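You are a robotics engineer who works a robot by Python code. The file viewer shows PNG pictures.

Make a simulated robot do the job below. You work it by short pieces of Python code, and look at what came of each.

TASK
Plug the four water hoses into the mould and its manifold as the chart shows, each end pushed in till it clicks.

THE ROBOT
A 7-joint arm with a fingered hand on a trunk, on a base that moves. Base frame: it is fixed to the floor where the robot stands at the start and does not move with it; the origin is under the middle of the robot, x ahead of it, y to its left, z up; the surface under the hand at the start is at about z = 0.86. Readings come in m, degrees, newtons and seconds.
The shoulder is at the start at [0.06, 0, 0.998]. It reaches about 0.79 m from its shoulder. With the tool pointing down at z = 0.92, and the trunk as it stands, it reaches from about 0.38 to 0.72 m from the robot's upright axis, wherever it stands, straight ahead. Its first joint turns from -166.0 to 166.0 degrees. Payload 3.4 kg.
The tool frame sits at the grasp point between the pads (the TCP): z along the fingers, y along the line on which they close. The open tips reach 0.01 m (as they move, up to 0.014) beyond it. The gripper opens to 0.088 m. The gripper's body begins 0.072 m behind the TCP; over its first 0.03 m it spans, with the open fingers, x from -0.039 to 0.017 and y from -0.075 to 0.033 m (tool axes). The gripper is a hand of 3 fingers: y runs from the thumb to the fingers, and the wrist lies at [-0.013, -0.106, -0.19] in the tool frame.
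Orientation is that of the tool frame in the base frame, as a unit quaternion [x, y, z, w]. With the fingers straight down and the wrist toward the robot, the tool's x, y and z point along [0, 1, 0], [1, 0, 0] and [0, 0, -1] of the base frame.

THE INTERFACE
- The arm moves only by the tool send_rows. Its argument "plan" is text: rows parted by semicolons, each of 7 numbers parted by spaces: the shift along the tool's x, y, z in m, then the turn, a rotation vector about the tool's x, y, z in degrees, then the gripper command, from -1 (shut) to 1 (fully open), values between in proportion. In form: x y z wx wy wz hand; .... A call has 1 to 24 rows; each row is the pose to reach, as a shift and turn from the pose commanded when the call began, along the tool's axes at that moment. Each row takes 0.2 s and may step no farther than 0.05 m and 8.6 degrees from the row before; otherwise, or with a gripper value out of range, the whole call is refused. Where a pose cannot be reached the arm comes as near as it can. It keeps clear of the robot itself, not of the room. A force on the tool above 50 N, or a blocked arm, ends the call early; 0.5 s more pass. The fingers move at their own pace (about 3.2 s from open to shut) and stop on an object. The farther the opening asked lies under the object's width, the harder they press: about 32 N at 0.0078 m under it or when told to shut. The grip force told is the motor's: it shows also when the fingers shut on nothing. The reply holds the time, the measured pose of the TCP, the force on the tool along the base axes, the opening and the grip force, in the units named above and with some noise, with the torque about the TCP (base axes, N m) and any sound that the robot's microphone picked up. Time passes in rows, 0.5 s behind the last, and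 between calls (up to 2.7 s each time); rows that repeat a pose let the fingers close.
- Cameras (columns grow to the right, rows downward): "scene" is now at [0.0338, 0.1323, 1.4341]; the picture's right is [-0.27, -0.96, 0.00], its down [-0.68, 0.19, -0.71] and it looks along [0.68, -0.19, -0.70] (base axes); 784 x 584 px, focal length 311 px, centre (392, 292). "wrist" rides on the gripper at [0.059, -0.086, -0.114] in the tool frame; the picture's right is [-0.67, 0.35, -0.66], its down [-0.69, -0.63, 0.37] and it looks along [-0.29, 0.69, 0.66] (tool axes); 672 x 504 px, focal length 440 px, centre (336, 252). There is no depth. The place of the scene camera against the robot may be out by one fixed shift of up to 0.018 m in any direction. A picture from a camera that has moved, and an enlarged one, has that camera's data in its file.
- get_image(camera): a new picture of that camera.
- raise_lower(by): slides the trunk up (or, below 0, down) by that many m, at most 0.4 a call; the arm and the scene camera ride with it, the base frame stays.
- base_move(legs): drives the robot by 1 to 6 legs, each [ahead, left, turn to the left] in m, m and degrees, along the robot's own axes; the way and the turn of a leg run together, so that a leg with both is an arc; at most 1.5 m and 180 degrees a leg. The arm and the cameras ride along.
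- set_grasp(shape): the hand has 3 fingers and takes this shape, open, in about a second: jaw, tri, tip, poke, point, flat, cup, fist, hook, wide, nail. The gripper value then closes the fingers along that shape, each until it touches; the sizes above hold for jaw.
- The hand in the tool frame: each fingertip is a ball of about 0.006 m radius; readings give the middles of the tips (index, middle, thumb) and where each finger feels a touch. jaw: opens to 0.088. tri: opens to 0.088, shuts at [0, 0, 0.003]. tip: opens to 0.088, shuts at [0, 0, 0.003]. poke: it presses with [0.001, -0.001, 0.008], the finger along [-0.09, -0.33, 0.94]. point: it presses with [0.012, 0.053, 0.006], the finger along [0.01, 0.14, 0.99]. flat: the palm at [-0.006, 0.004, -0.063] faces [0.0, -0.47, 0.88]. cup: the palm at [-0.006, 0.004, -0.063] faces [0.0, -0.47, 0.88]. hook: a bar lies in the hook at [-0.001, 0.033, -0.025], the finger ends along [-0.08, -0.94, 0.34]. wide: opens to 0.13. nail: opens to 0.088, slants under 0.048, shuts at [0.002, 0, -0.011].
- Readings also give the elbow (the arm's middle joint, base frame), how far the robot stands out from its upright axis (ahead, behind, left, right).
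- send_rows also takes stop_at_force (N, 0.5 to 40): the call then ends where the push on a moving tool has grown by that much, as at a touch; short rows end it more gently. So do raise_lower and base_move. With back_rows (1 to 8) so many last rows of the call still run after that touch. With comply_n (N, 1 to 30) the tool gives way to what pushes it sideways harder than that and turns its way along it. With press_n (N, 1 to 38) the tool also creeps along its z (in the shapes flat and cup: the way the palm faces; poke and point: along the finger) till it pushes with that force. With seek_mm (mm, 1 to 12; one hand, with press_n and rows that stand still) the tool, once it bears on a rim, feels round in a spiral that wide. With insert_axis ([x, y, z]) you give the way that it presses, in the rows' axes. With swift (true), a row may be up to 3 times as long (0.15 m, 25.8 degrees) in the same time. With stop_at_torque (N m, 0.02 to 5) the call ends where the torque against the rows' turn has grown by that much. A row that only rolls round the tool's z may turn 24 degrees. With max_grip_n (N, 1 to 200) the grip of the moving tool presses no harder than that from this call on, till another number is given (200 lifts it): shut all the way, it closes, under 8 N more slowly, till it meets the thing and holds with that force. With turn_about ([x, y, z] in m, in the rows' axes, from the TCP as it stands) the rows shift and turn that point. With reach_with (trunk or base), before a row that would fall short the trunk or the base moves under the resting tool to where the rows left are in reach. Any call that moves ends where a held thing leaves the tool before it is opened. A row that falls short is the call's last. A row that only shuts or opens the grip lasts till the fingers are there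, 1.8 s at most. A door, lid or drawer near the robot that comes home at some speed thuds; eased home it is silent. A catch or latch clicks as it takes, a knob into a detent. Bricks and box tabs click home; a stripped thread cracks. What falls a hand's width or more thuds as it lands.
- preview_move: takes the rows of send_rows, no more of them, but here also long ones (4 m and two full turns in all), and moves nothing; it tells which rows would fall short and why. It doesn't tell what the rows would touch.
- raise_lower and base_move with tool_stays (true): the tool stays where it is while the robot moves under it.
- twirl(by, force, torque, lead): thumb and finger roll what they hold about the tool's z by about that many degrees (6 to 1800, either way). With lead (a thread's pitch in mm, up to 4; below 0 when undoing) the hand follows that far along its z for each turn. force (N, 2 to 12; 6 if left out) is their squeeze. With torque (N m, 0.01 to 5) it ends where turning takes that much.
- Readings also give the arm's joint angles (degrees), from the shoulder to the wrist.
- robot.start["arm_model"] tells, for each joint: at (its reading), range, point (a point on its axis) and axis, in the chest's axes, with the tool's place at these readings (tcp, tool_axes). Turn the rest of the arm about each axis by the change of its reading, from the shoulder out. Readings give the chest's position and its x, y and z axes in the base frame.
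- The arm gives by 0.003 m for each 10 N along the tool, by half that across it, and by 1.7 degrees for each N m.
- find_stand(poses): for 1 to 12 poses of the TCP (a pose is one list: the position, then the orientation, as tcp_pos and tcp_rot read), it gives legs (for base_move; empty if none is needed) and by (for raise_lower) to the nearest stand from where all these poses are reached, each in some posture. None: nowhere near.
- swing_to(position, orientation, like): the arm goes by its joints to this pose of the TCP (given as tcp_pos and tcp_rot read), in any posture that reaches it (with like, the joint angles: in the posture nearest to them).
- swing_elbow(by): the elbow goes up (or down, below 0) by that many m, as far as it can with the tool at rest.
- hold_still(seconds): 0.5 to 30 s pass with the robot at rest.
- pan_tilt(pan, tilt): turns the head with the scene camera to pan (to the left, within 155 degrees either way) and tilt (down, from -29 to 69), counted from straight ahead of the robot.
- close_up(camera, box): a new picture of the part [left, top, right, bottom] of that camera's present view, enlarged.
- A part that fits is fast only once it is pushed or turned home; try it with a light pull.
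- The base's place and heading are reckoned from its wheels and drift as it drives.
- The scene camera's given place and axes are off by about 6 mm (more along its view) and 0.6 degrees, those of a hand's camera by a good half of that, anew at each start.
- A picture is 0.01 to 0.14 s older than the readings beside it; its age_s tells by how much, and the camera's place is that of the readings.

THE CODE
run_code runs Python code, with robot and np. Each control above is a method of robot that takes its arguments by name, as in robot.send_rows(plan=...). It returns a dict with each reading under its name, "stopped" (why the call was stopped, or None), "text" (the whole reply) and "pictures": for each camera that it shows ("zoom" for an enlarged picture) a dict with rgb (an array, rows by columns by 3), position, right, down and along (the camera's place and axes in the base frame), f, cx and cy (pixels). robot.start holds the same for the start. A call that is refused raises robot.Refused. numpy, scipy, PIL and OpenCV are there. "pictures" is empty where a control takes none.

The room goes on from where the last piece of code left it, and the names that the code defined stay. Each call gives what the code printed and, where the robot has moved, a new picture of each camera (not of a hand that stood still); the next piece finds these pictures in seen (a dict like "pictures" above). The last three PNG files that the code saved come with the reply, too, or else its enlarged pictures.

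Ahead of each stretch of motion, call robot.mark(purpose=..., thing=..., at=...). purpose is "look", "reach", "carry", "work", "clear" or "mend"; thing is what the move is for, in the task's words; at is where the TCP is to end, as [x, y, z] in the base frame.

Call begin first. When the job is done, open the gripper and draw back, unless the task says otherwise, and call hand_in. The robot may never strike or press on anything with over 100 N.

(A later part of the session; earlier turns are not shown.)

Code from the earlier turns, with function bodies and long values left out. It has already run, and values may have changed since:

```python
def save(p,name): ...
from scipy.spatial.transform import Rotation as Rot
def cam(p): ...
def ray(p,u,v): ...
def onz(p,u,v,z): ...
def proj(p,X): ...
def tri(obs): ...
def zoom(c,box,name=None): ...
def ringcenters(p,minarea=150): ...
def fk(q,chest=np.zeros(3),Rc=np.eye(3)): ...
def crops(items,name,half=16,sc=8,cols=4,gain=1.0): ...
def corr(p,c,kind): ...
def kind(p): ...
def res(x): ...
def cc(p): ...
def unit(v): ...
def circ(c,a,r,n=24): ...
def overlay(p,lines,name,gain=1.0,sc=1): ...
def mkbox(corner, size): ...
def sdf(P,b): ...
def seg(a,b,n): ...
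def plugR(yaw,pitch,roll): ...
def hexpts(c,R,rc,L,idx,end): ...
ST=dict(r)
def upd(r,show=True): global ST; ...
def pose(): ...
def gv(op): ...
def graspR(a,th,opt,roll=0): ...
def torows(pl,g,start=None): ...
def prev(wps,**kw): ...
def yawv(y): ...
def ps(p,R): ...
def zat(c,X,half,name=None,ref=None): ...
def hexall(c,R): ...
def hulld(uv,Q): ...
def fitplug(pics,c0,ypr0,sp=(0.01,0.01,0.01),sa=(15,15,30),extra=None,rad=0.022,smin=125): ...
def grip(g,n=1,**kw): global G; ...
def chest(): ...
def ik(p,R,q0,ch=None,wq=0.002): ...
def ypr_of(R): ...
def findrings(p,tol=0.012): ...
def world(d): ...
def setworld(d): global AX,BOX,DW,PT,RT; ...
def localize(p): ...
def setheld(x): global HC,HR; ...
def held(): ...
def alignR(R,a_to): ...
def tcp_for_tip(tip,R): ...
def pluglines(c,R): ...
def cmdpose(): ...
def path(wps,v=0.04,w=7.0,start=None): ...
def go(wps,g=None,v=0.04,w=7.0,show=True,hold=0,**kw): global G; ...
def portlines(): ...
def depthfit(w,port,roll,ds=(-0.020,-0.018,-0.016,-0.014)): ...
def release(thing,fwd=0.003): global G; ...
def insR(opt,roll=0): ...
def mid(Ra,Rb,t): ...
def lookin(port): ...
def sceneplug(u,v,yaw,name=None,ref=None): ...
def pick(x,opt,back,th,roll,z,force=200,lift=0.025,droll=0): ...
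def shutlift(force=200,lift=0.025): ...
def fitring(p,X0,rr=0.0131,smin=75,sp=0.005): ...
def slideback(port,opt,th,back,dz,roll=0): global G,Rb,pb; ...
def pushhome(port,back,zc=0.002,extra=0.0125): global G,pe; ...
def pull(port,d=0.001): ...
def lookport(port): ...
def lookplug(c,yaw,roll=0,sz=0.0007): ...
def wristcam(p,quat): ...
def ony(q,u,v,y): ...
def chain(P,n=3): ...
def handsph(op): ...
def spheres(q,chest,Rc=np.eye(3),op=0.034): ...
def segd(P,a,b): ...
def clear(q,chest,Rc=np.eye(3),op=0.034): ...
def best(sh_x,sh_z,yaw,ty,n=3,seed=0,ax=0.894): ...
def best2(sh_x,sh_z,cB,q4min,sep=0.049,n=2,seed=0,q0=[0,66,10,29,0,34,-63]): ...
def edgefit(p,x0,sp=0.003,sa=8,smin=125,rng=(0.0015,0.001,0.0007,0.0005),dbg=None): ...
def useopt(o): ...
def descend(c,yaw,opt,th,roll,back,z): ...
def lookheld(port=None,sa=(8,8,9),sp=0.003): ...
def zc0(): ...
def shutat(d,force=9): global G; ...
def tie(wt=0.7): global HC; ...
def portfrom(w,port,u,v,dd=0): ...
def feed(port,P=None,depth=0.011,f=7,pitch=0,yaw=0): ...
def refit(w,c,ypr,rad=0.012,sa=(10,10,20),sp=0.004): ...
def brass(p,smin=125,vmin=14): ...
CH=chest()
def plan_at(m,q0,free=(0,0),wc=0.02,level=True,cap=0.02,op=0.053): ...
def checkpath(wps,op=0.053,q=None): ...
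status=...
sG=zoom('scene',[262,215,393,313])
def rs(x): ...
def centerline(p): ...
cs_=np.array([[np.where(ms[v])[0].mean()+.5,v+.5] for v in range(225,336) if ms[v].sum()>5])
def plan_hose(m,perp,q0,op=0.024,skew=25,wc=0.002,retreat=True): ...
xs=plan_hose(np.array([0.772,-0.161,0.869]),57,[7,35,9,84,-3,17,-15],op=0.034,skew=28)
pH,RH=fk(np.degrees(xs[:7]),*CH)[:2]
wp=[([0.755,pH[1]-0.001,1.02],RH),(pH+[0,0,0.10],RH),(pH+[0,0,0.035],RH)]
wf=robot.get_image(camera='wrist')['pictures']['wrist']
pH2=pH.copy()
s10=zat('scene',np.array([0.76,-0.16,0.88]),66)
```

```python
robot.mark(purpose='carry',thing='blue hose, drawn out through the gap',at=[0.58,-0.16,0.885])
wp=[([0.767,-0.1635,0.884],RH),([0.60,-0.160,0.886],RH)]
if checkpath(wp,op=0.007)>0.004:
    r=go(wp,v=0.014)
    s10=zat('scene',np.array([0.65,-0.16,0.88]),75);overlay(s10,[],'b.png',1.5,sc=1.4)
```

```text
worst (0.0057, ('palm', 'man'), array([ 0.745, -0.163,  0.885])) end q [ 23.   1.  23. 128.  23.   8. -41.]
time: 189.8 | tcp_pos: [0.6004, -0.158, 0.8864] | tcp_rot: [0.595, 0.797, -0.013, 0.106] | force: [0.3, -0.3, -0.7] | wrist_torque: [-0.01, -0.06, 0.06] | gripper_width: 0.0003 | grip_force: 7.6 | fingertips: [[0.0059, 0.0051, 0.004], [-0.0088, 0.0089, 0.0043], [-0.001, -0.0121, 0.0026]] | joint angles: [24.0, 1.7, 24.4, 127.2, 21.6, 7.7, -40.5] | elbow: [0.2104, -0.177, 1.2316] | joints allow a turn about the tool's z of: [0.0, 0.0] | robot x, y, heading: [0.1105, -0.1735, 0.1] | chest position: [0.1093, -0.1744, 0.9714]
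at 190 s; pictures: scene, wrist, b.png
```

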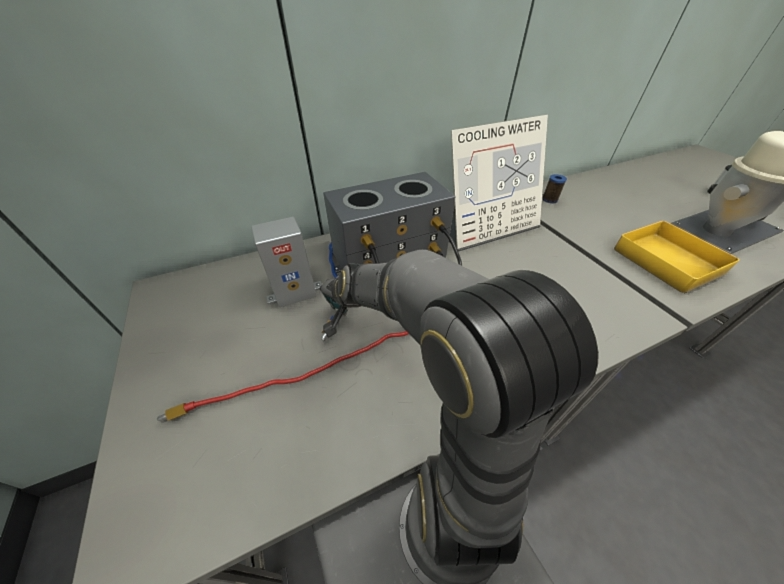

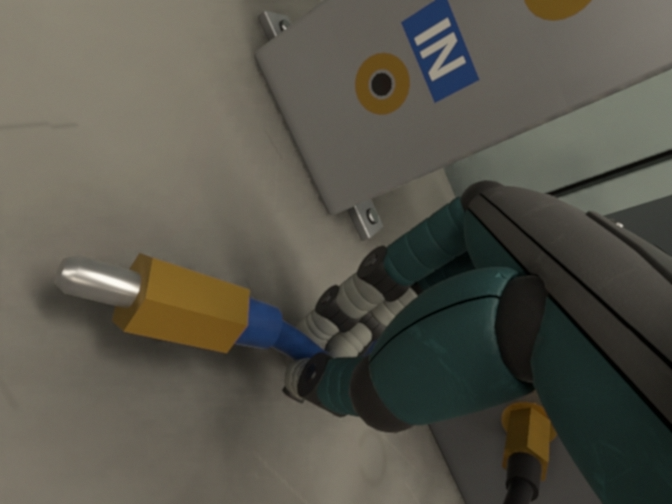

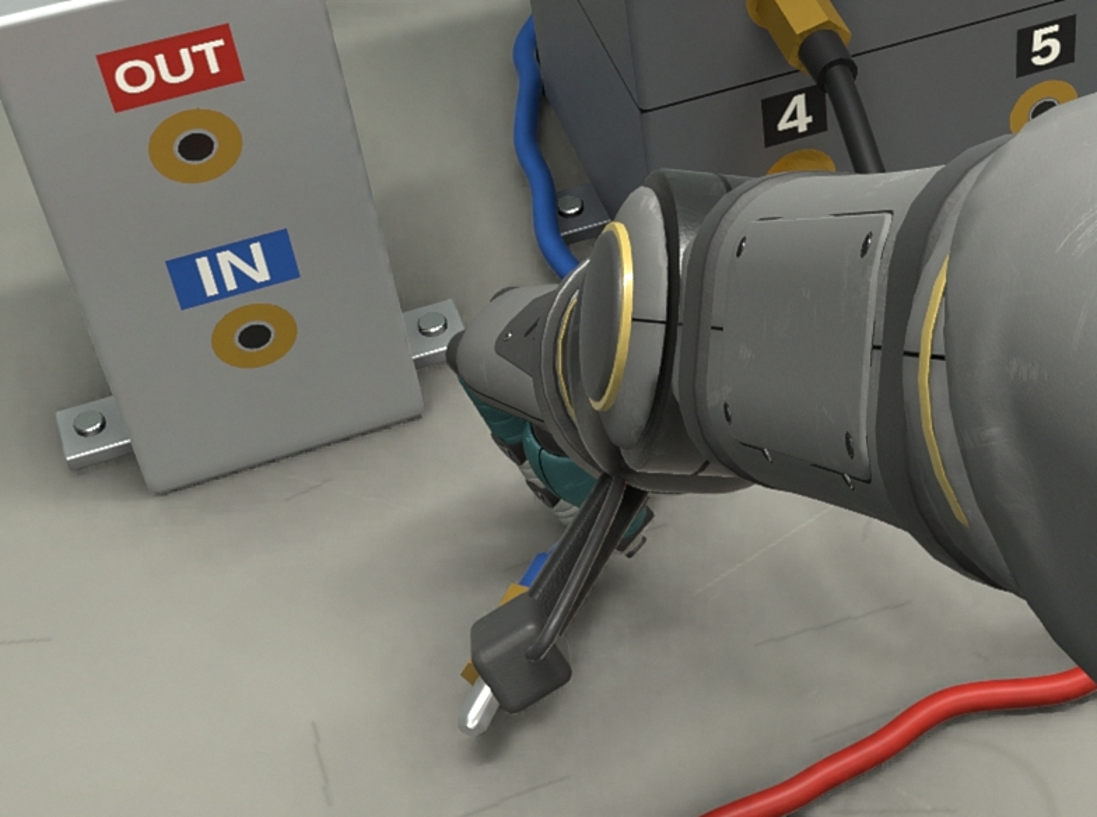

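```python
def rz(d): return Rot.from_rotvec([0,0,np.radians(d)]).as_matrix()
R3=rz(35)@RH
robot.mark(purpose='carry',thing='blue hose, drawn out from behind the mould',at=[0.40,-0.06,1.03])
wp=[([0.50,-0.105,0.905],rz(25)@RH),([0.40,-0.06,1.03],R3)]
prev(wp+[([0.37,-0.03,1.27],Rot.from_rotvec([0,np.radians(-25),0]).as_matrix()@R3)]);checkpath(wp,op=0.007)
r=go(wp,v=0.02,max_grip_n=20)
s10=zoom('scene',[255,200,480,368]);overlay(s10,[],'b.png',1.5,sc=1.4)
```

```text
16 rows: would fall short: row 8, 9, 10, 11, 12, 13, 14, 15, 16 (row 8: joint 3 at its end (1 is at the shoulder); short by 0.005 m and 0.0 degrees; another posture of the arm reaches the last pose; with reach_with the robot looks for a place from which the rows are in reach)
fingertips at the last pose, as now bent (base frame): [[0.372, -0.026, 1.267], [0.382, -0.031, 1.275], [0.366, -0.043, 1.264]]
worst (0.0543, ('fing', 'man'), array([ 0.595, -0.155,  0.886])) end q [ 15. -51.  14. 138.  45.  63. -69.]
time: 196.5 | tcp_pos: [0.4009, -0.0606, 1.03] | tcp_rot: [0.328, 0.939, 0.02, 0.105] | force: [0.3, -0.6, 0.5] | wrist_torque: [-0.03, -0.01, -0.03] | gripper_width: 0.0 | grip_force: 9.0 | fingertips: [[0.0065, 0.0048, 0.0053], [-0.0091, 0.0051, 0.0042], [-0.0003, -0.0104, 0.0035]] | joint angles: [-45.3, -51.9, -16.7, 137.8, -7.6, 48.8, -22.9] | elbow: [0.0446, -0.3109, 1.1607] | joints allow a turn about the tool's z of: [0.0, -170.0] | robot x, y, heading: [0.1105, -0.1735, 0.1] | chest position: [0.1081, -0.1754, 0.9722]
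at 196 s; pictures: scene, wrist, b.png
```

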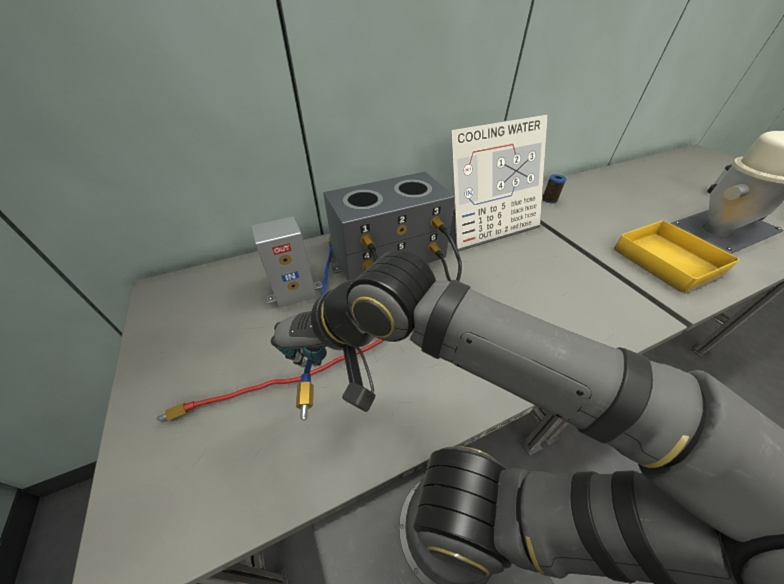

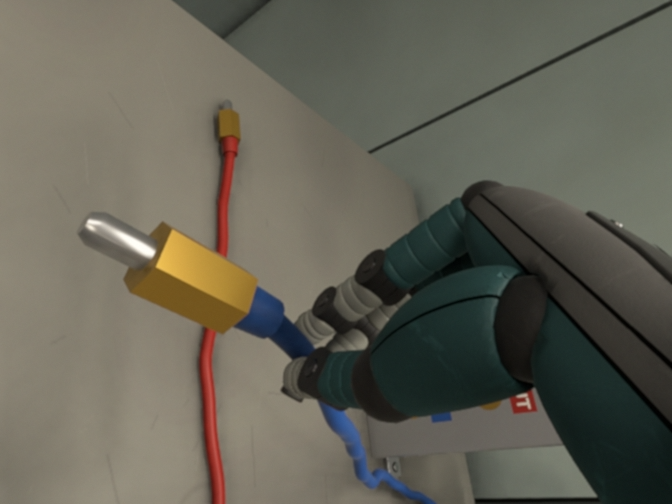

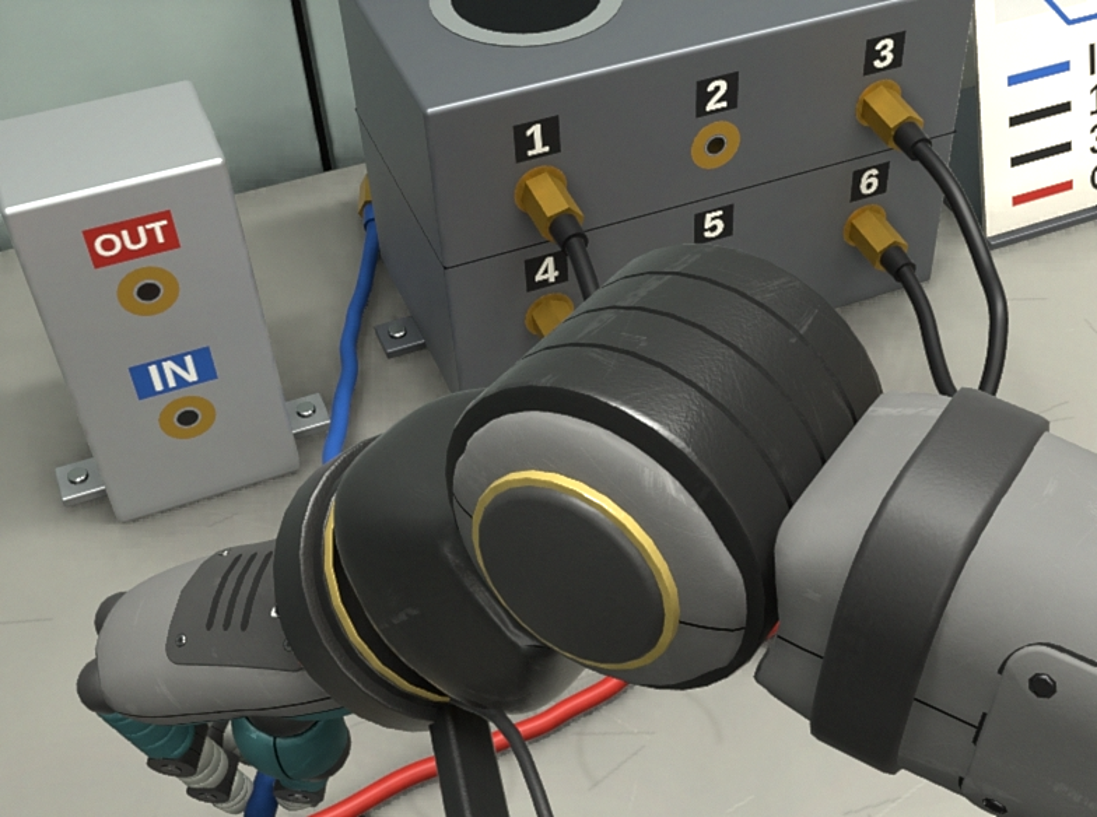

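```python
s=robot.get_image(camera='scene'); w=robot.get_image(camera='wrist')
from PIL import Image
Image.fromarray(s['pictures']['scene']['rgb']).resize((1568,1168)).save('s.png')
Image.fromarray(w['pictures']['wrist']['rgb']).save('w.png')
print(s['text'][:1500])
```

```text
taken
at 196 s; pictures: s.png, w.png
```

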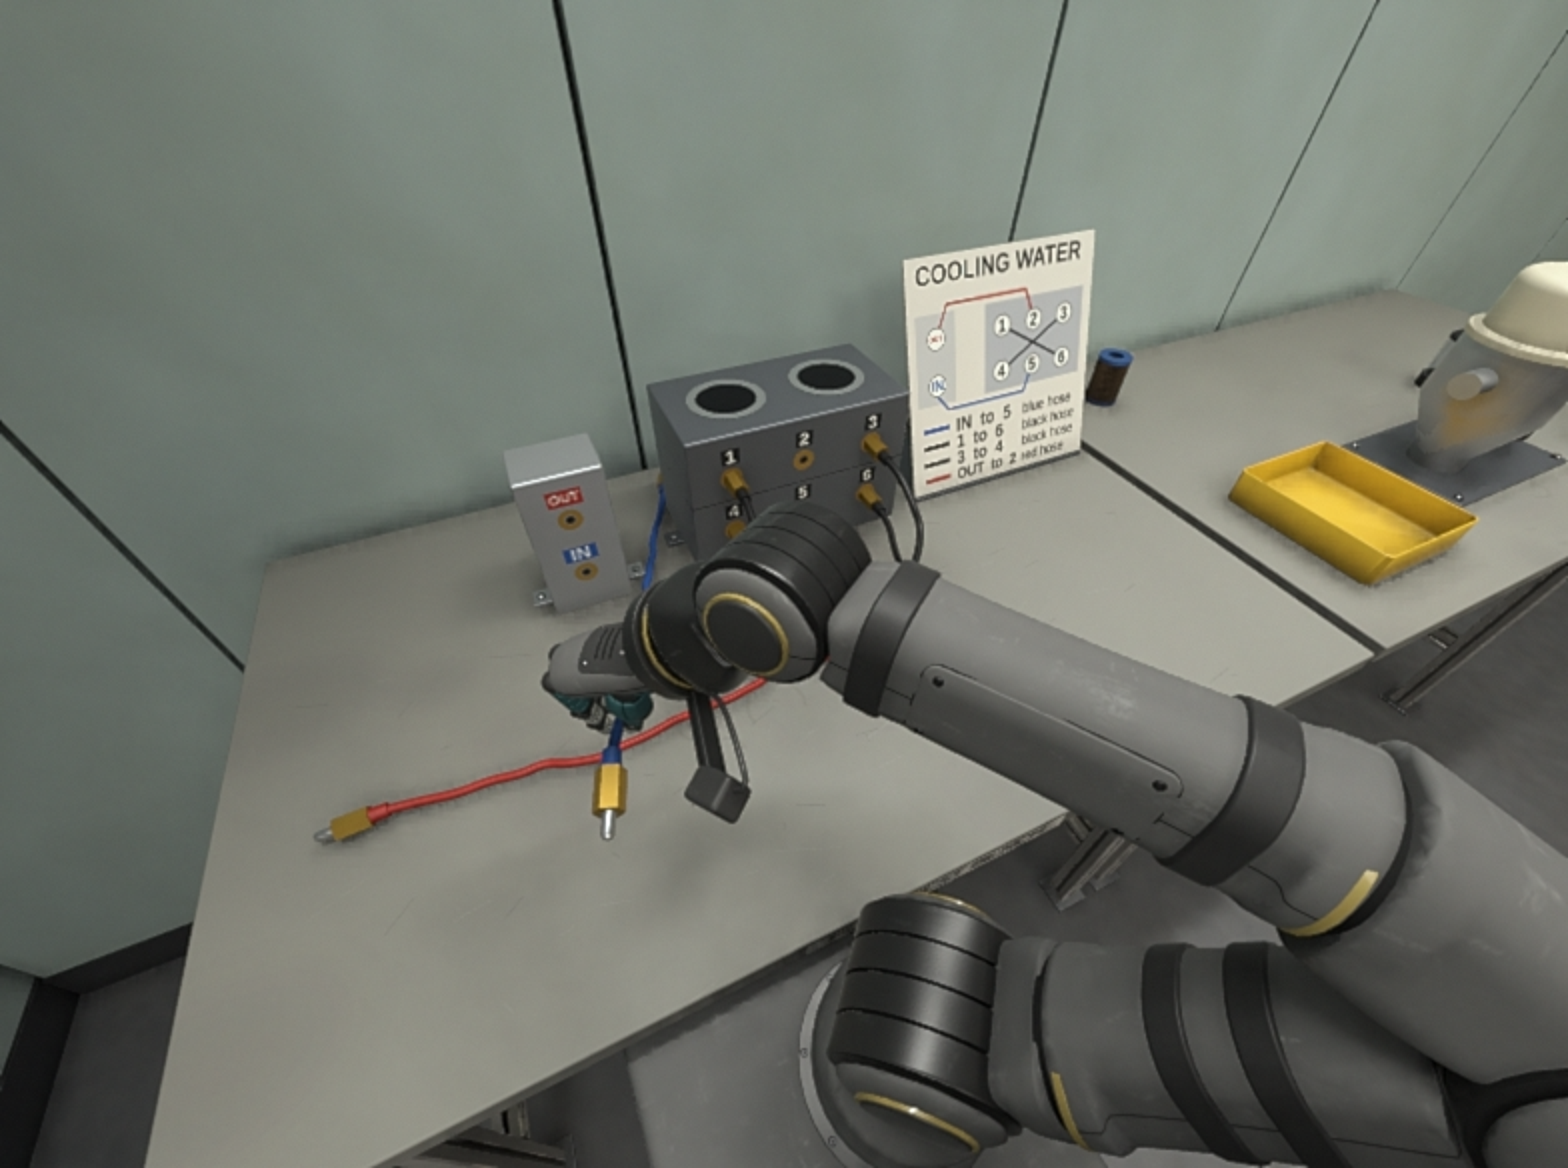

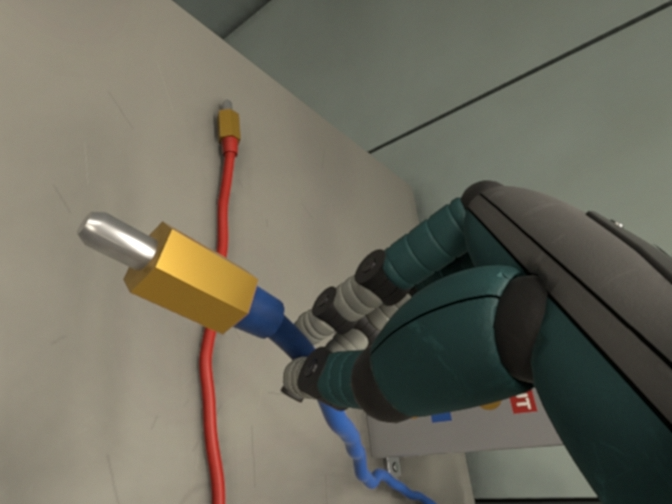

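```python
for wp in ([([0.38,-0.09,1.15],R3),([0.38,-0.09,1.29],R3)],
           [([0.36,-0.10,1.15],rz(50)@RH),([0.35,-0.08,1.27],rz(60)@RH)],
           [([0.39,-0.10,1.15],rz(25)@RH),([0.40,-0.10,1.30],rz(15)@RH)]):
    prev(wp)
    q=np.array(ST['joint angles'])
    for p,R in path(wp,v=0.01,w=3):
        q,e=ik(p,R,q,wq=0.004)
    print(q.round(),e)
print(RH.round(2)); print(R3.round(2))
print([j['range'] for j in robot.start['arm_model']['joints']] if 'joints' in robot.start['arm_model'] else robot.start['arm_model'].keys())
zoom('scene',[290,215,380,310],'a.png');
```

```text
9 rows: every row is in reach
fingertips at the last pose, as now bent (base frame): [[0.379, -0.082, 1.285], [0.39, -0.091, 1.288], [0.373, -0.098, 1.285]]
[-51. -29. -16.  70.  -3.  93. -24.] 2.601205381194506e-06
9 rows: every row is in reach
fingertips at the last pose, as now bent (base frame): [[0.346, -0.073, 1.266], [0.36, -0.076, 1.268], [0.348, -0.09, 1.265]]
[-66. -35. -23.  76.   3.  95. -37.] 2.4217787272589454e-06
9 rows: every row is in reach
fingertips at the last pose, as now bent (base frame): [[0.401, -0.092, 1.295], [0.409, -0.105, 1.298], [0.391, -0.105, 1.295]]
[-38. -24.  -9.  66.  -9.  93. -11.] 2.984052572541232e-06
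[[-0.27  0.95  0.15]
 [ 0.95  0.29 -0.14]
 [-0.18  0.11 -0.98]]
[[-0.76  0.61  0.21]
 [ 0.62  0.78 -0.03]
 [-0.18  0.11 -0.98]]
dict_keys(['at', 'range', 'point', 'axis', 'slides', 'tcp', 'tool_axes'])
at 196 s; pictures: scene, wrist, a.png
```

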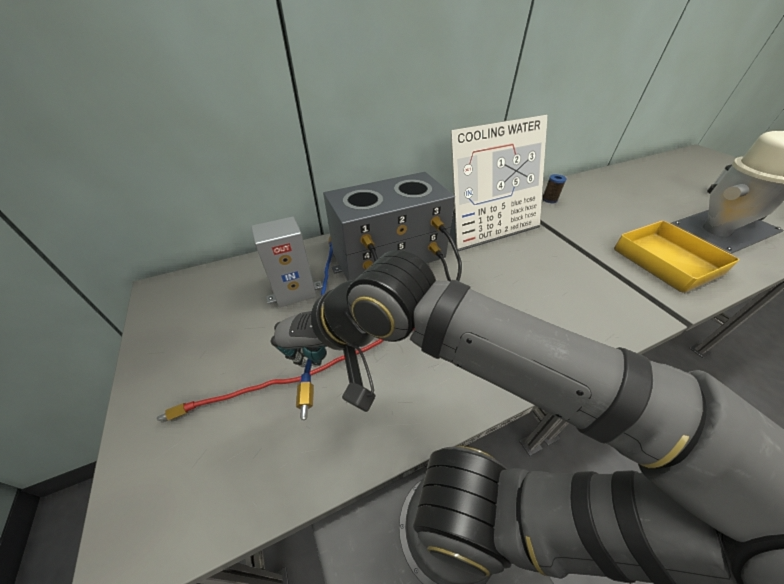

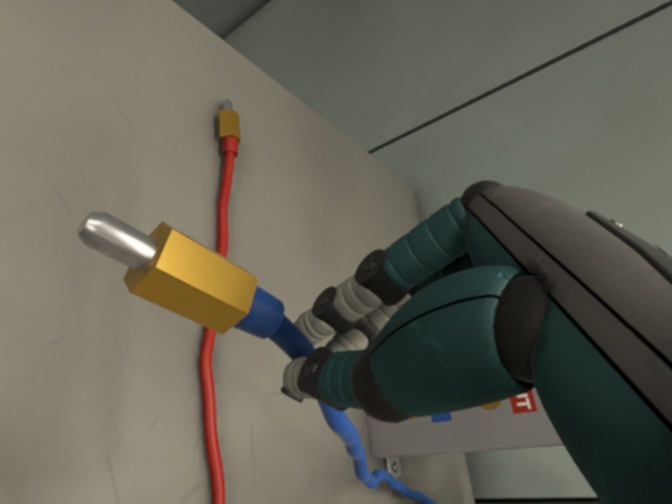

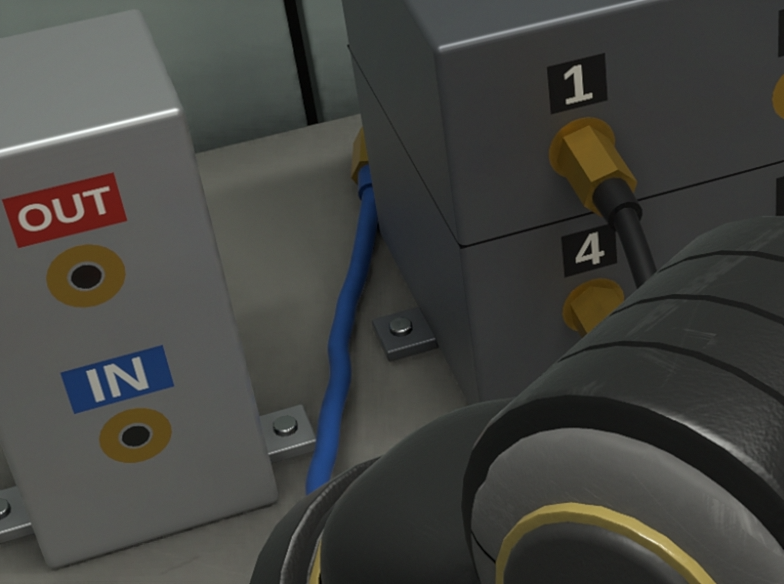

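```python
robot.mark(purpose='carry',thing='blue hose',at=[0.375,-0.12,1.28])
r=go([([0.38,-0.11,1.12],R3),([0.375,-0.12,1.20],R3)],v=0.016,max_grip_n=20)
zoom('scene',[270,215,400,330],'a.png');
```

```text
time: 199.7 | tcp_pos: [0.3748, -0.1199, 1.2001] | tcp_rot: [0.328, 0.939, 0.02, 0.105] | force: [-0.3, 0.7, -0.5] | wrist_torque: [-0.01, 0.03, -0.01] | gripper_width: 0.0 | grip_force: 19.9 | fingertips: [[0.0065, 0.0048, 0.0053], [-0.0088, -0.0017, -0.0005], [-0.0003, -0.0104, 0.0035]] | joint angles: [-47.4, -46.4, -17.4, 99.9, -5.7, 80.8, -26.5] | elbow: [0.0621, -0.3057, 1.1713] | joints allow a turn about the tool's z of: [0.0, -70.0] | robot x, y, heading: [0.1105, -0.1735, 0.1] | chest position: [0.1081, -0.1755, 0.972]
at 200 s; pictures: scene, wrist, a.png
```

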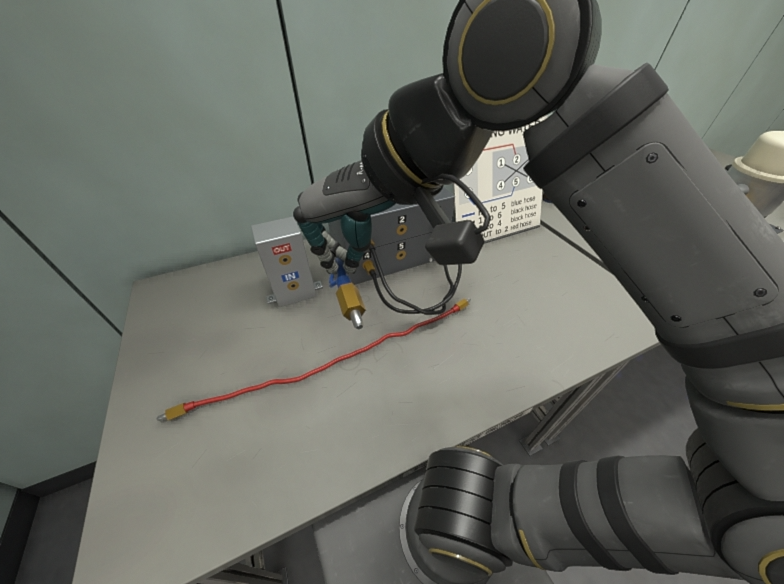

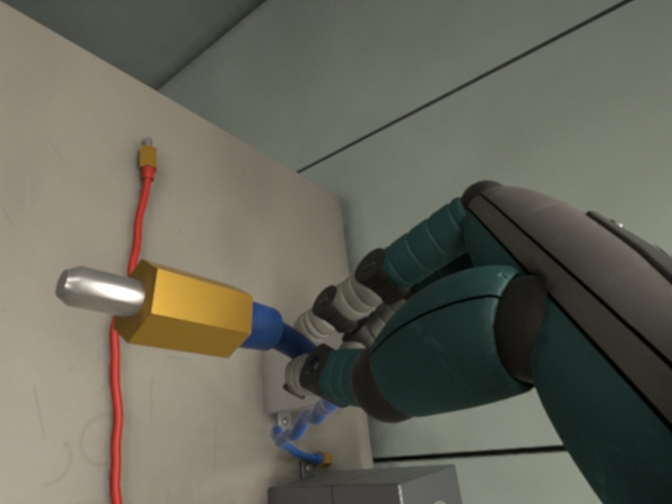

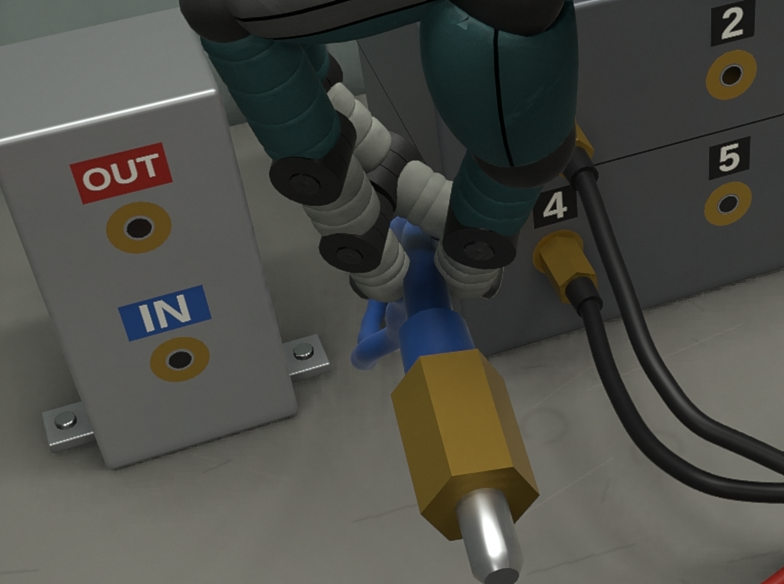

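```python
z=zoom('wrist',[240,390,390,502],'a.png')
print(onz(cc(seen['wrist']),328,459,0.872))
z2=zoom('wrist',[40,200,440,500],'b.png')
```

```text
[ 0.7979 -0.1962  0.872 ]
at 200 s; pictures: a.png, b.png
```

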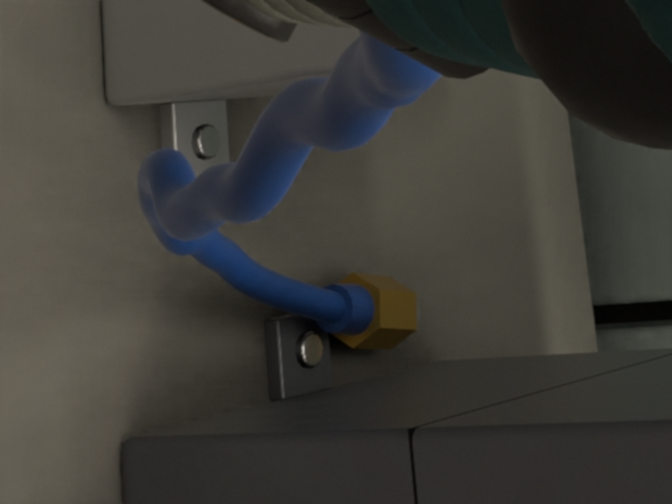

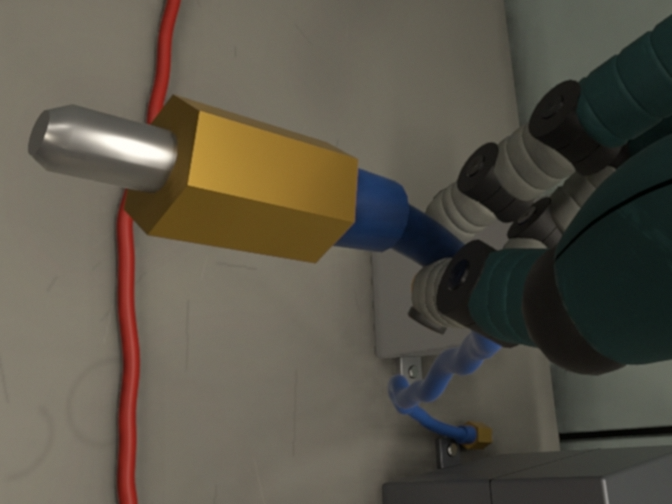

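```python
print(robot.start['arm_model']['range'])
def rx_(R,a): return R@Rot.from_rotvec([np.radians(a),0,0]).as_matrix()
for wp in ([([0.36,-0.11,1.26],R3),([0.34,-0.09,1.32],R3)],
           [([0.36,-0.11,1.26],rx_(R3,-8)),([0.32,-0.07,1.33],rx_(R3,-20))],
           [([0.36,-0.11,1.26],rx_(R3,-8)),([0.32,-0.07,1.32],rx_(R3,-20)),([0.32,0.03,1.30],rx_(R3,-20))]):
    prev(wp)
    q=np.array(ST['joint angles'])
    for p,R in path(wp,v=0.01,w=3):
        q,e=ik(p,R,q,wq=0.004)
    print(q.round(),e,(p+R@[-0.013,-0.106,-0.19]).round(3))
print(seen['scene']['position'])
```

```text
[[-164.0, 164.0], [-84.0, 118.0], [-147.0, 147.0], [2.0, 147.0], [-164.0, 164.0], [-115.0, 115.0], [-172.0, 172.0]]
6 rows: every row is in reach
fingertips at the last pose, as now bent (base frame): [[0.34, -0.082, 1.315], [0.345, -0.099, 1.322], [0.335, -0.098, 1.315]]
[-49. -27. -12.  60.  -3. 102. -20.] 2.946313512644081e-06 [ 0.245 -0.175  1.497]
6 rows: every row is in reach
fingertips at the last pose, as now bent (base frame): [[0.32, -0.062, 1.327], [0.325, -0.079, 1.33], [0.317, -0.076, 1.322]]
[-48. -43.  -7.  80.   0.  80. -17.] 3.8877652025203645e-07 [ 0.199 -0.203  1.454]
9 rows: every row is in reach
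fingertips at the last pose, as now bent (base frame): [[0.32, 0.039, 1.297], [0.325, 0.021, 1.301], [0.317, 0.024, 1.292]]
[-43. -39.   6.  88.   0.  67.  -8.] 7.347596501056062e-07 [ 0.199 -0.103  1.424]
[ 0.1373 -0.0581  1.4068]
at 200 s; pictures: scene, wrist
```

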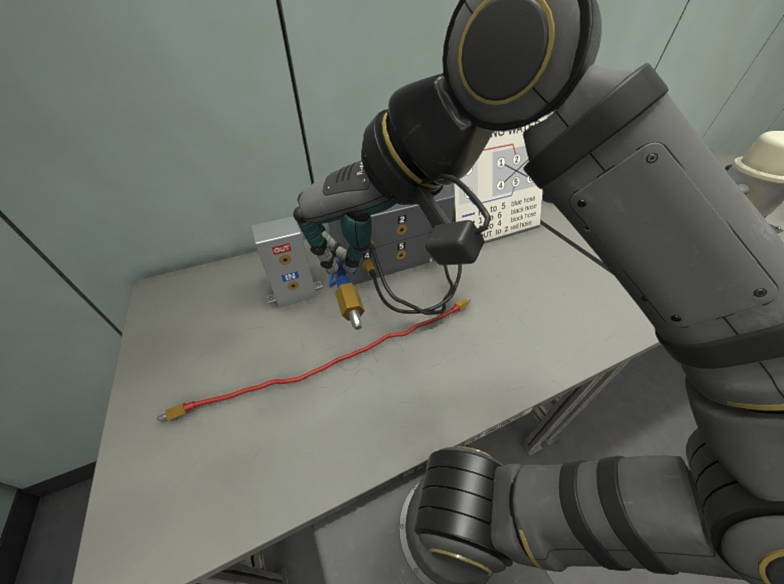

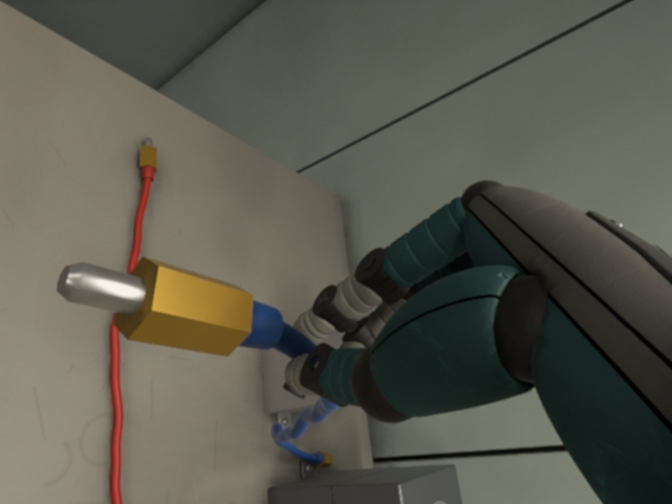

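```python
robot.mark(purpose='carry',thing='blue hose',at=[0.37,-0.10,1.35])
r=go([([0.37,-0.09,1.27],rx_(R3,-9))],v=0.008,max_grip_n=20,stop_at_force=5)
zoom('wrist',[200,340,420,504],'a.png');
```

```text
time: 203.8 | tcp_pos: [0.3694, -0.0904, 1.2696] | tcp_rot: [0.319, 0.934, 0.095, 0.129] | force: [0.3, 0.0, -0.3] | wrist_torque: [0.0, 0.01, -0.02] | gripper_width: 0.0 | grip_force: 20.1 | fingertips: [[0.0065, 0.0048, 0.0053], [-0.0092, -0.0039, -0.0009], [0.0005, -0.01, 0.0037]] | joint angles: [-50.3, -41.3, -14.8, 86.5, -2.7, 81.1, -22.6] | elbow: [0.0832, -0.2918, 1.1896] | joints allow a turn about the tool's z of: [10.0, -60.0] | robot x, y, heading: [0.1105, -0.1735, 0.1] | chest position: [0.1081, -0.1755, 0.9724]
at 204 s; pictures: scene, wrist, a.png
```

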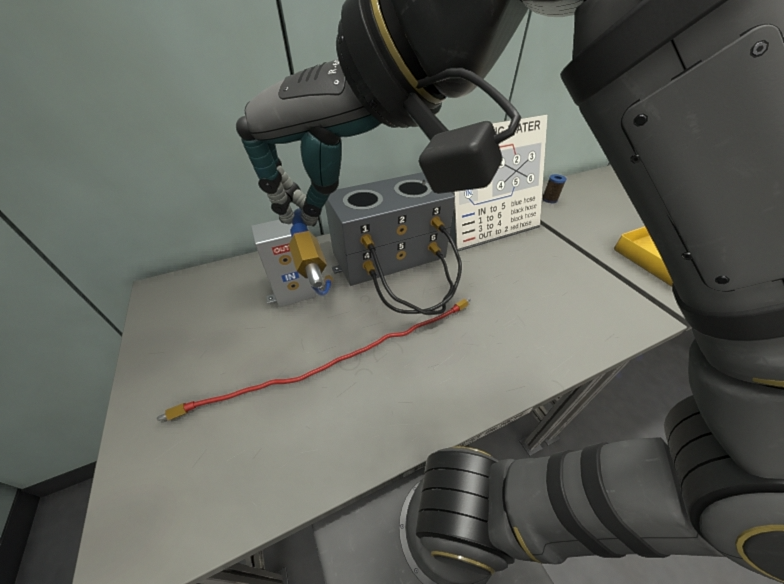

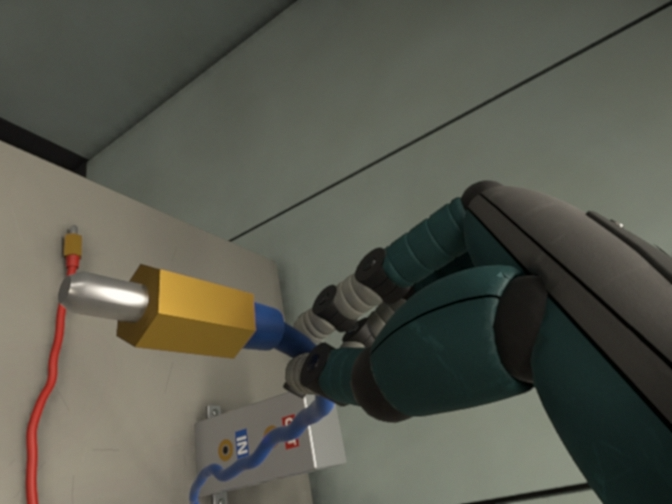

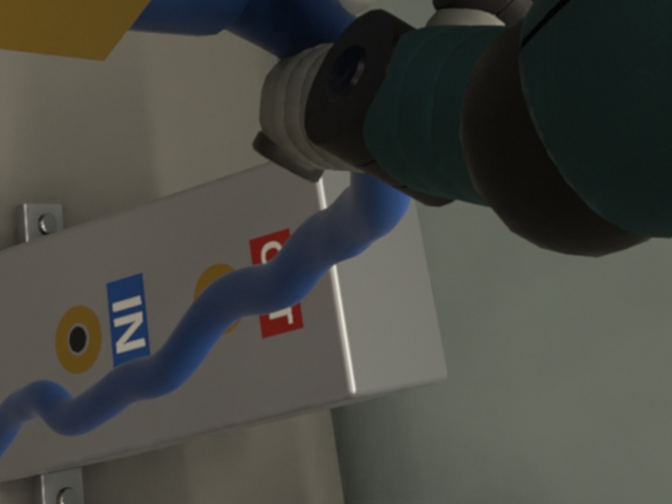

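```python
zoom('scene',[280,230,380,310],'a.png');
```

```text
at 204 s; pictures: a.png
```

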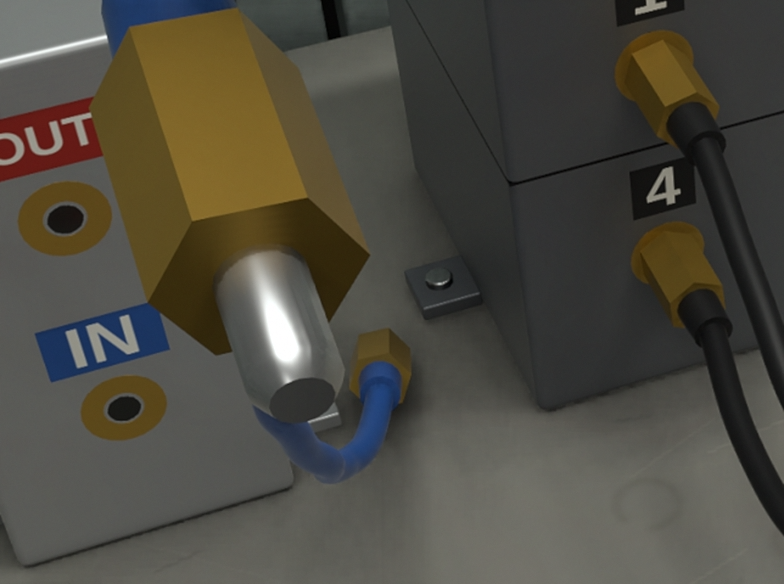

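```python
wp=[([0.365,-0.11,1.345],rx_(R3,-20))];prev(wp)
r=go(wp,v=0.009,max_grip_n=20)
zoom('scene',[260,240,400,350],'a.png');
```

```text
4 rows: every row is in reach
fingertips at the last pose, as now bent (base frame): [[0.365, -0.1, 1.343], [0.37, -0.118, 1.346], [0.362, -0.115, 1.337]]
time: 206.4 | tcp_pos: [0.3653, -0.11, 1.3441] | tcp_rot: [0.305, 0.921, 0.183, 0.159] | force: [0.0, 0.0, -0.4] | wrist_torque: [-0.05, 0.03, -0.01] | gripper_width: 0.0 | grip_force: 20.4 | fingertips: [[0.0065, 0.0048, 0.0053], [-0.0092, -0.0039, -0.0009], [0.0005, -0.01, 0.0037]] | joint angles: [-54.1, -38.1, -18.8, 70.3, 0.9, 83.4, -24.9] | elbow: [0.1, -0.2928, 1.1955] | joints allow a turn about the tool's z of: [20.0, -50.0] | robot x, y, heading: [0.1105, -0.1735, 0.1] | chest position: [0.1081, -0.1755, 0.9724]
at 207 s; pictures: scene, wrist, a.png
```

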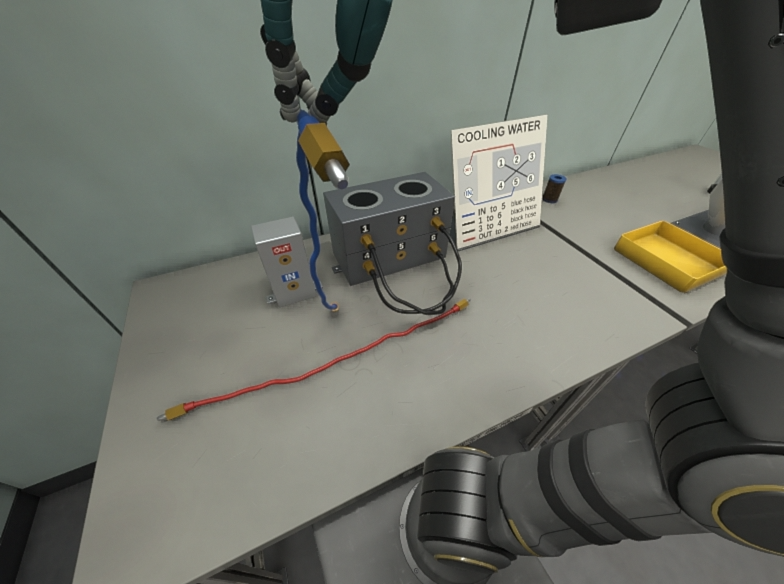

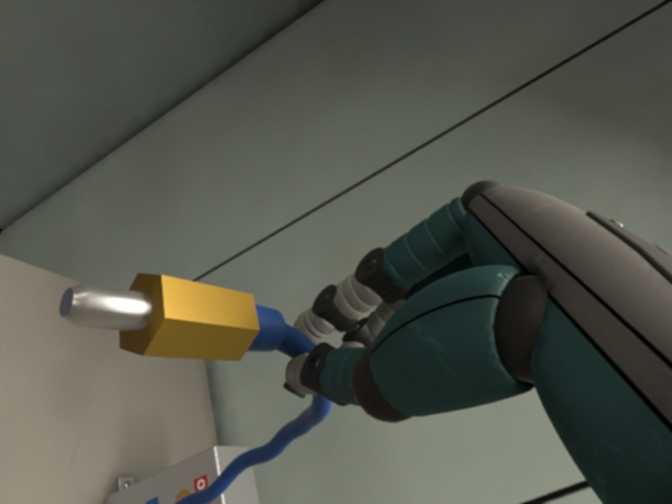

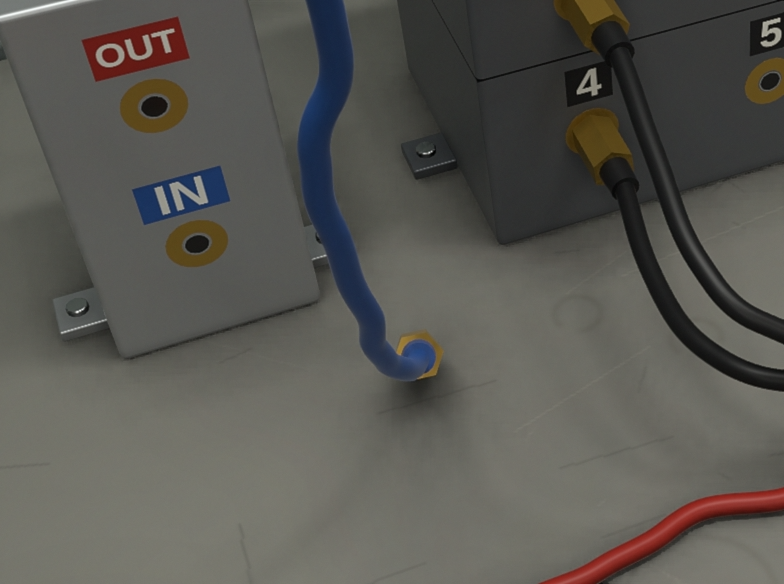

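```python
p,R=pose()
for a,b in (((343,184),(66,302)),((323,147),(190,318)),((306,120),(272,328))):
    X=tri([(cc(seen['scene']),*a),(cc(seen['wrist']),*b)]) if True else None
    X=X[0] if isinstance(X,tuple) else X
    print(X,R.T@(X-p))
print(onz(cc(seen['scene']),335,307,0.862))
```

```text
[ 0.2851 -0.1079  1.3245] [ 0.066  -0.0473 -0.0146]
[ 0.3132 -0.1076  1.3331] [ 0.0432 -0.0292 -0.0108]
[ 0.3422 -0.1067  1.3395] [ 0.0205 -0.0111 -0.0044]
[ 0.6314 -0.1552  0.862 ]
at 207 s; pictures: none, as the robot has not moved
```

```python
Rf=rz(-28)@RH
wp=[([0.385,-0.09,1.19],rx_(rz(25)@RH,-8)),([0.40,0.0,1.03],rz(5)@RH),([0.42,0.09,0.93],rz(-18)@RH),([0.425,0.115,0.895],Rf)]
prev(wp,v=0.03)
q=np.array(ST['joint angles'])
for i,(p,R) in enumerate(path(wp,v=0.01,w=3)):
    q,e=ik(p,R,q,wq=0.004)
    if i%5==0: print(p.round(2),q.round(),round(e,4))
```

```text
20 rows: every row is in reach
fingertips at the last pose, as now bent (base frame): [[0.432, 0.119, 0.891], [0.419, 0.107, 0.898], [0.416, 0.116, 0.891]]
[ 0.37 -0.11  1.34] [-53. -39. -18.  73.   0.  82. -25.] 0.0
[ 0.37 -0.11  1.29] [-49. -45. -16.  88.  -2.  77. -23.] 0.0
[ 0.38 -0.1   1.24] [-45. -48. -13. 100.  -5.  72. -20.] 0.0
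[ 0.38 -0.09  1.19] [-41. -50. -10. 110.  -6.  68. -16.] 0.0
[ 0.39 -0.07  1.15] [-36. -51.  -5. 119.  -8.  62.  -9.] 0.0
[ 0.39 -0.05  1.1 ] [-31. -49.   2. 127.  -9.  56.   0.] 0.0
[ 0.4  -0.02  1.06] [-26. -45.  12. 131. -10.  51.  12.] 0.0
[0.4  0.01 1.02] [-18. -39.  25. 133. -12.  47.  26.] 0.0
[0.41 0.04 0.98] [ -6. -32.  43. 130. -17.  46.  45.] 0.0
[0.42 0.08 0.95] [ 13. -24.  68. 124. -24.  48.  65.] 0.0
[0.42 0.11 0.91] [ 43. -30.  98. 116. -18.  51.  74.] 0.0
at 207 s; pictures: scene, wrist
```

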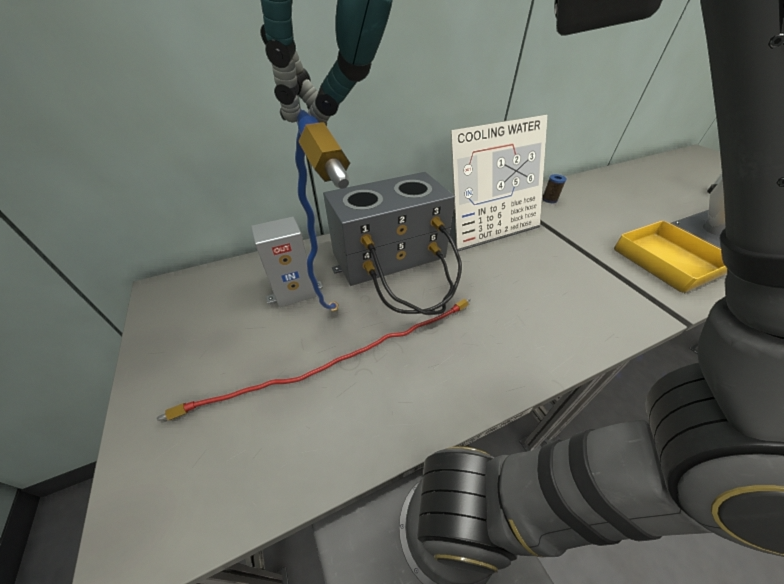

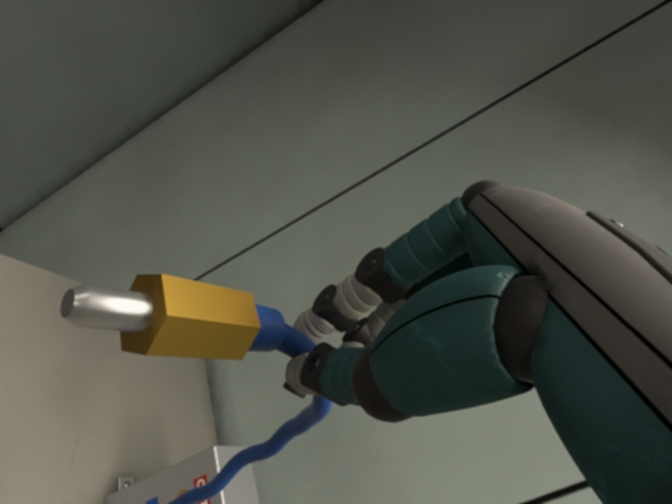

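```python
q0=np.array(ST['joint angles'])
pe=np.array([0.42,0.10,0.95])
for like in ([50,10,0,116,0,50,60],[35,12,25,116,0,50,60],[20,15,45,116,0,50,60]):
    q1,e=ik(pe,Rf,like);print(q1.round(),e)
    for t in np.linspace(0,1,9):
        p,R,P,A=fk(q0+(q1-q0)*t,*chest());print('  ',p.round(3),'d',round(np.linalg.norm(p-[0.631,-0.155,0.862]),3),'elb',P[3].round(2),'z',R[:,2].round(2),'xh',round(np.degrees(np.arctan2(R[1,0],R[0,0]))))
```

```text
[ 38. -38.  86. 111.  -5.  58.  62.] 9.964362212951596e-06
   [ 0.365 -0.111  1.346] d 0.554 elb [ 0.1  -0.29  1.2 ] z [ 0.4   0.24 -0.88] xh 141
   [ 0.34  -0.063  1.338] d 0.566 elb [ 0.07 -0.27  1.2 ] z [ 0.4  0.2 -0.9] xh 135
   [ 0.326 -0.012  1.316] d 0.565 elb [ 0.05 -0.24  1.2 ] z [ 0.39  0.15 -0.91] xh 128
   [0.325 0.037 1.28 ] d 0.552 elb [ 0.04 -0.21  1.2 ] z [ 0.36  0.08 -0.93] xh 121
   [0.336 0.078 1.23 ] d 0.526 elb [ 0.03 -0.18  1.19] z [ 0.33  0.02 -0.94] xh 113
   [0.356 0.108 1.169] d 0.489 elb [ 0.03 -0.14  1.19] z [ 0.28 -0.05 -0.96] xh 105
   [0.38  0.122 1.099] d 0.443 elb [ 0.03 -0.11  1.19] z [ 0.22 -0.11 -0.97] xh 96
   [0.403 0.119 1.025] d 0.392 elb [ 0.05 -0.08  1.18] z [ 0.15 -0.16 -0.98] xh 87
   [0.42 0.1  0.95] d 0.342 elb [ 0.06 -0.05  1.18] z [ 0.07 -0.2  -0.98] xh 78
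[-15.   7.  55. 111. -52.  76.  97.] 1.3095976579804184e-05
   [ 0.365 -0.111  1.346] d 0.554 elb [ 0.1  -0.29  1.2 ] z [ 0.4   0.24 -0.88] xh 141
   [ 0.375 -0.055  1.307] d 0.523 elb [ 0.1  -0.26  1.21] z [ 0.29  0.11 -0.95] xh 133
   [ 0.388 -0.009  1.26 ] d 0.489 elb [ 0.11 -0.24  1.22] z [ 0.18 -0.   -0.98] xh 123
   [0.401 0.027 1.207] d 0.453 elb [ 0.12 -0.21  1.23] z [ 0.1  -0.09 -0.99] xh 113
   [0.413 0.053 1.152] d 0.418 elb [ 0.13 -0.19  1.23] z [ 0.05 -0.16 -0.99] xh 103
   [0.423 0.071 1.096] d 0.386 elb [ 0.15 -0.17  1.23] z [ 0.02 -0.21 -0.98] xh 94
   [0.427 0.083 1.043] d 0.362 elb [ 0.17 -0.15  1.23] z [ 0.02 -0.24 -0.97] xh 87
   [0.427 0.092 0.993] d 0.346 elb [ 0.19 -0.14  1.23] z [ 0.04 -0.24 -0.97] xh 82
   [0.42 0.1  0.95] d 0.342 elb [ 0.21 -0.14  1.23] z [ 0.07 -0.2  -0.98] xh 78
[-13.   7.  58. 111. -52.  76.  97.] 1.2353389626862934e-05
   [ 0.365 -0.111  1.346] d 0.554 elb [ 0.1  -0.29  1.2 ] z [ 0.4   0.24 -0.88] xh 141
   [ 0.374 -0.054  1.307] d 0.524 elb [ 0.1  -0.26  1.21] z [ 0.29  0.11 -0.95] xh 133
   [ 0.387 -0.008  1.26 ] d 0.489 elb [ 0.11 -0.24  1.22] z [ 0.18 -0.01 -0.98] xh 123
   [0.401 0.028 1.206] d 0.453 elb [ 0.12 -0.21  1.23] z [ 0.1  -0.1  -0.99] xh 112
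   [0.413 0.054 1.15 ] d 0.417 elb [ 0.13 -0.19  1.23] z [ 0.05 -0.17 -0.98] xh 103
   [0.423 0.071 1.095] d 0.386 elb [ 0.15 -0.17  1.23] z [ 0.02 -0.22 -0.97] xh 94
   [0.427 0.083 1.041] d 0.361 elb [ 0.17 -0.15  1.23] z [ 0.02 -0.25 -0.97] xh 87
   [0.427 0.092 0.992] d 0.346 elb [ 0.19 -0.14  1.23] z [ 0.04 -0.24 -0.97] xh 82
   [0.42 0.1  0.95] d 0.342 elb [ 0.21 -0.14  1.23] z [ 0.07 -0.2  -0.98] xh 78
at 207 s; pictures: none, as the robot has not moved
```

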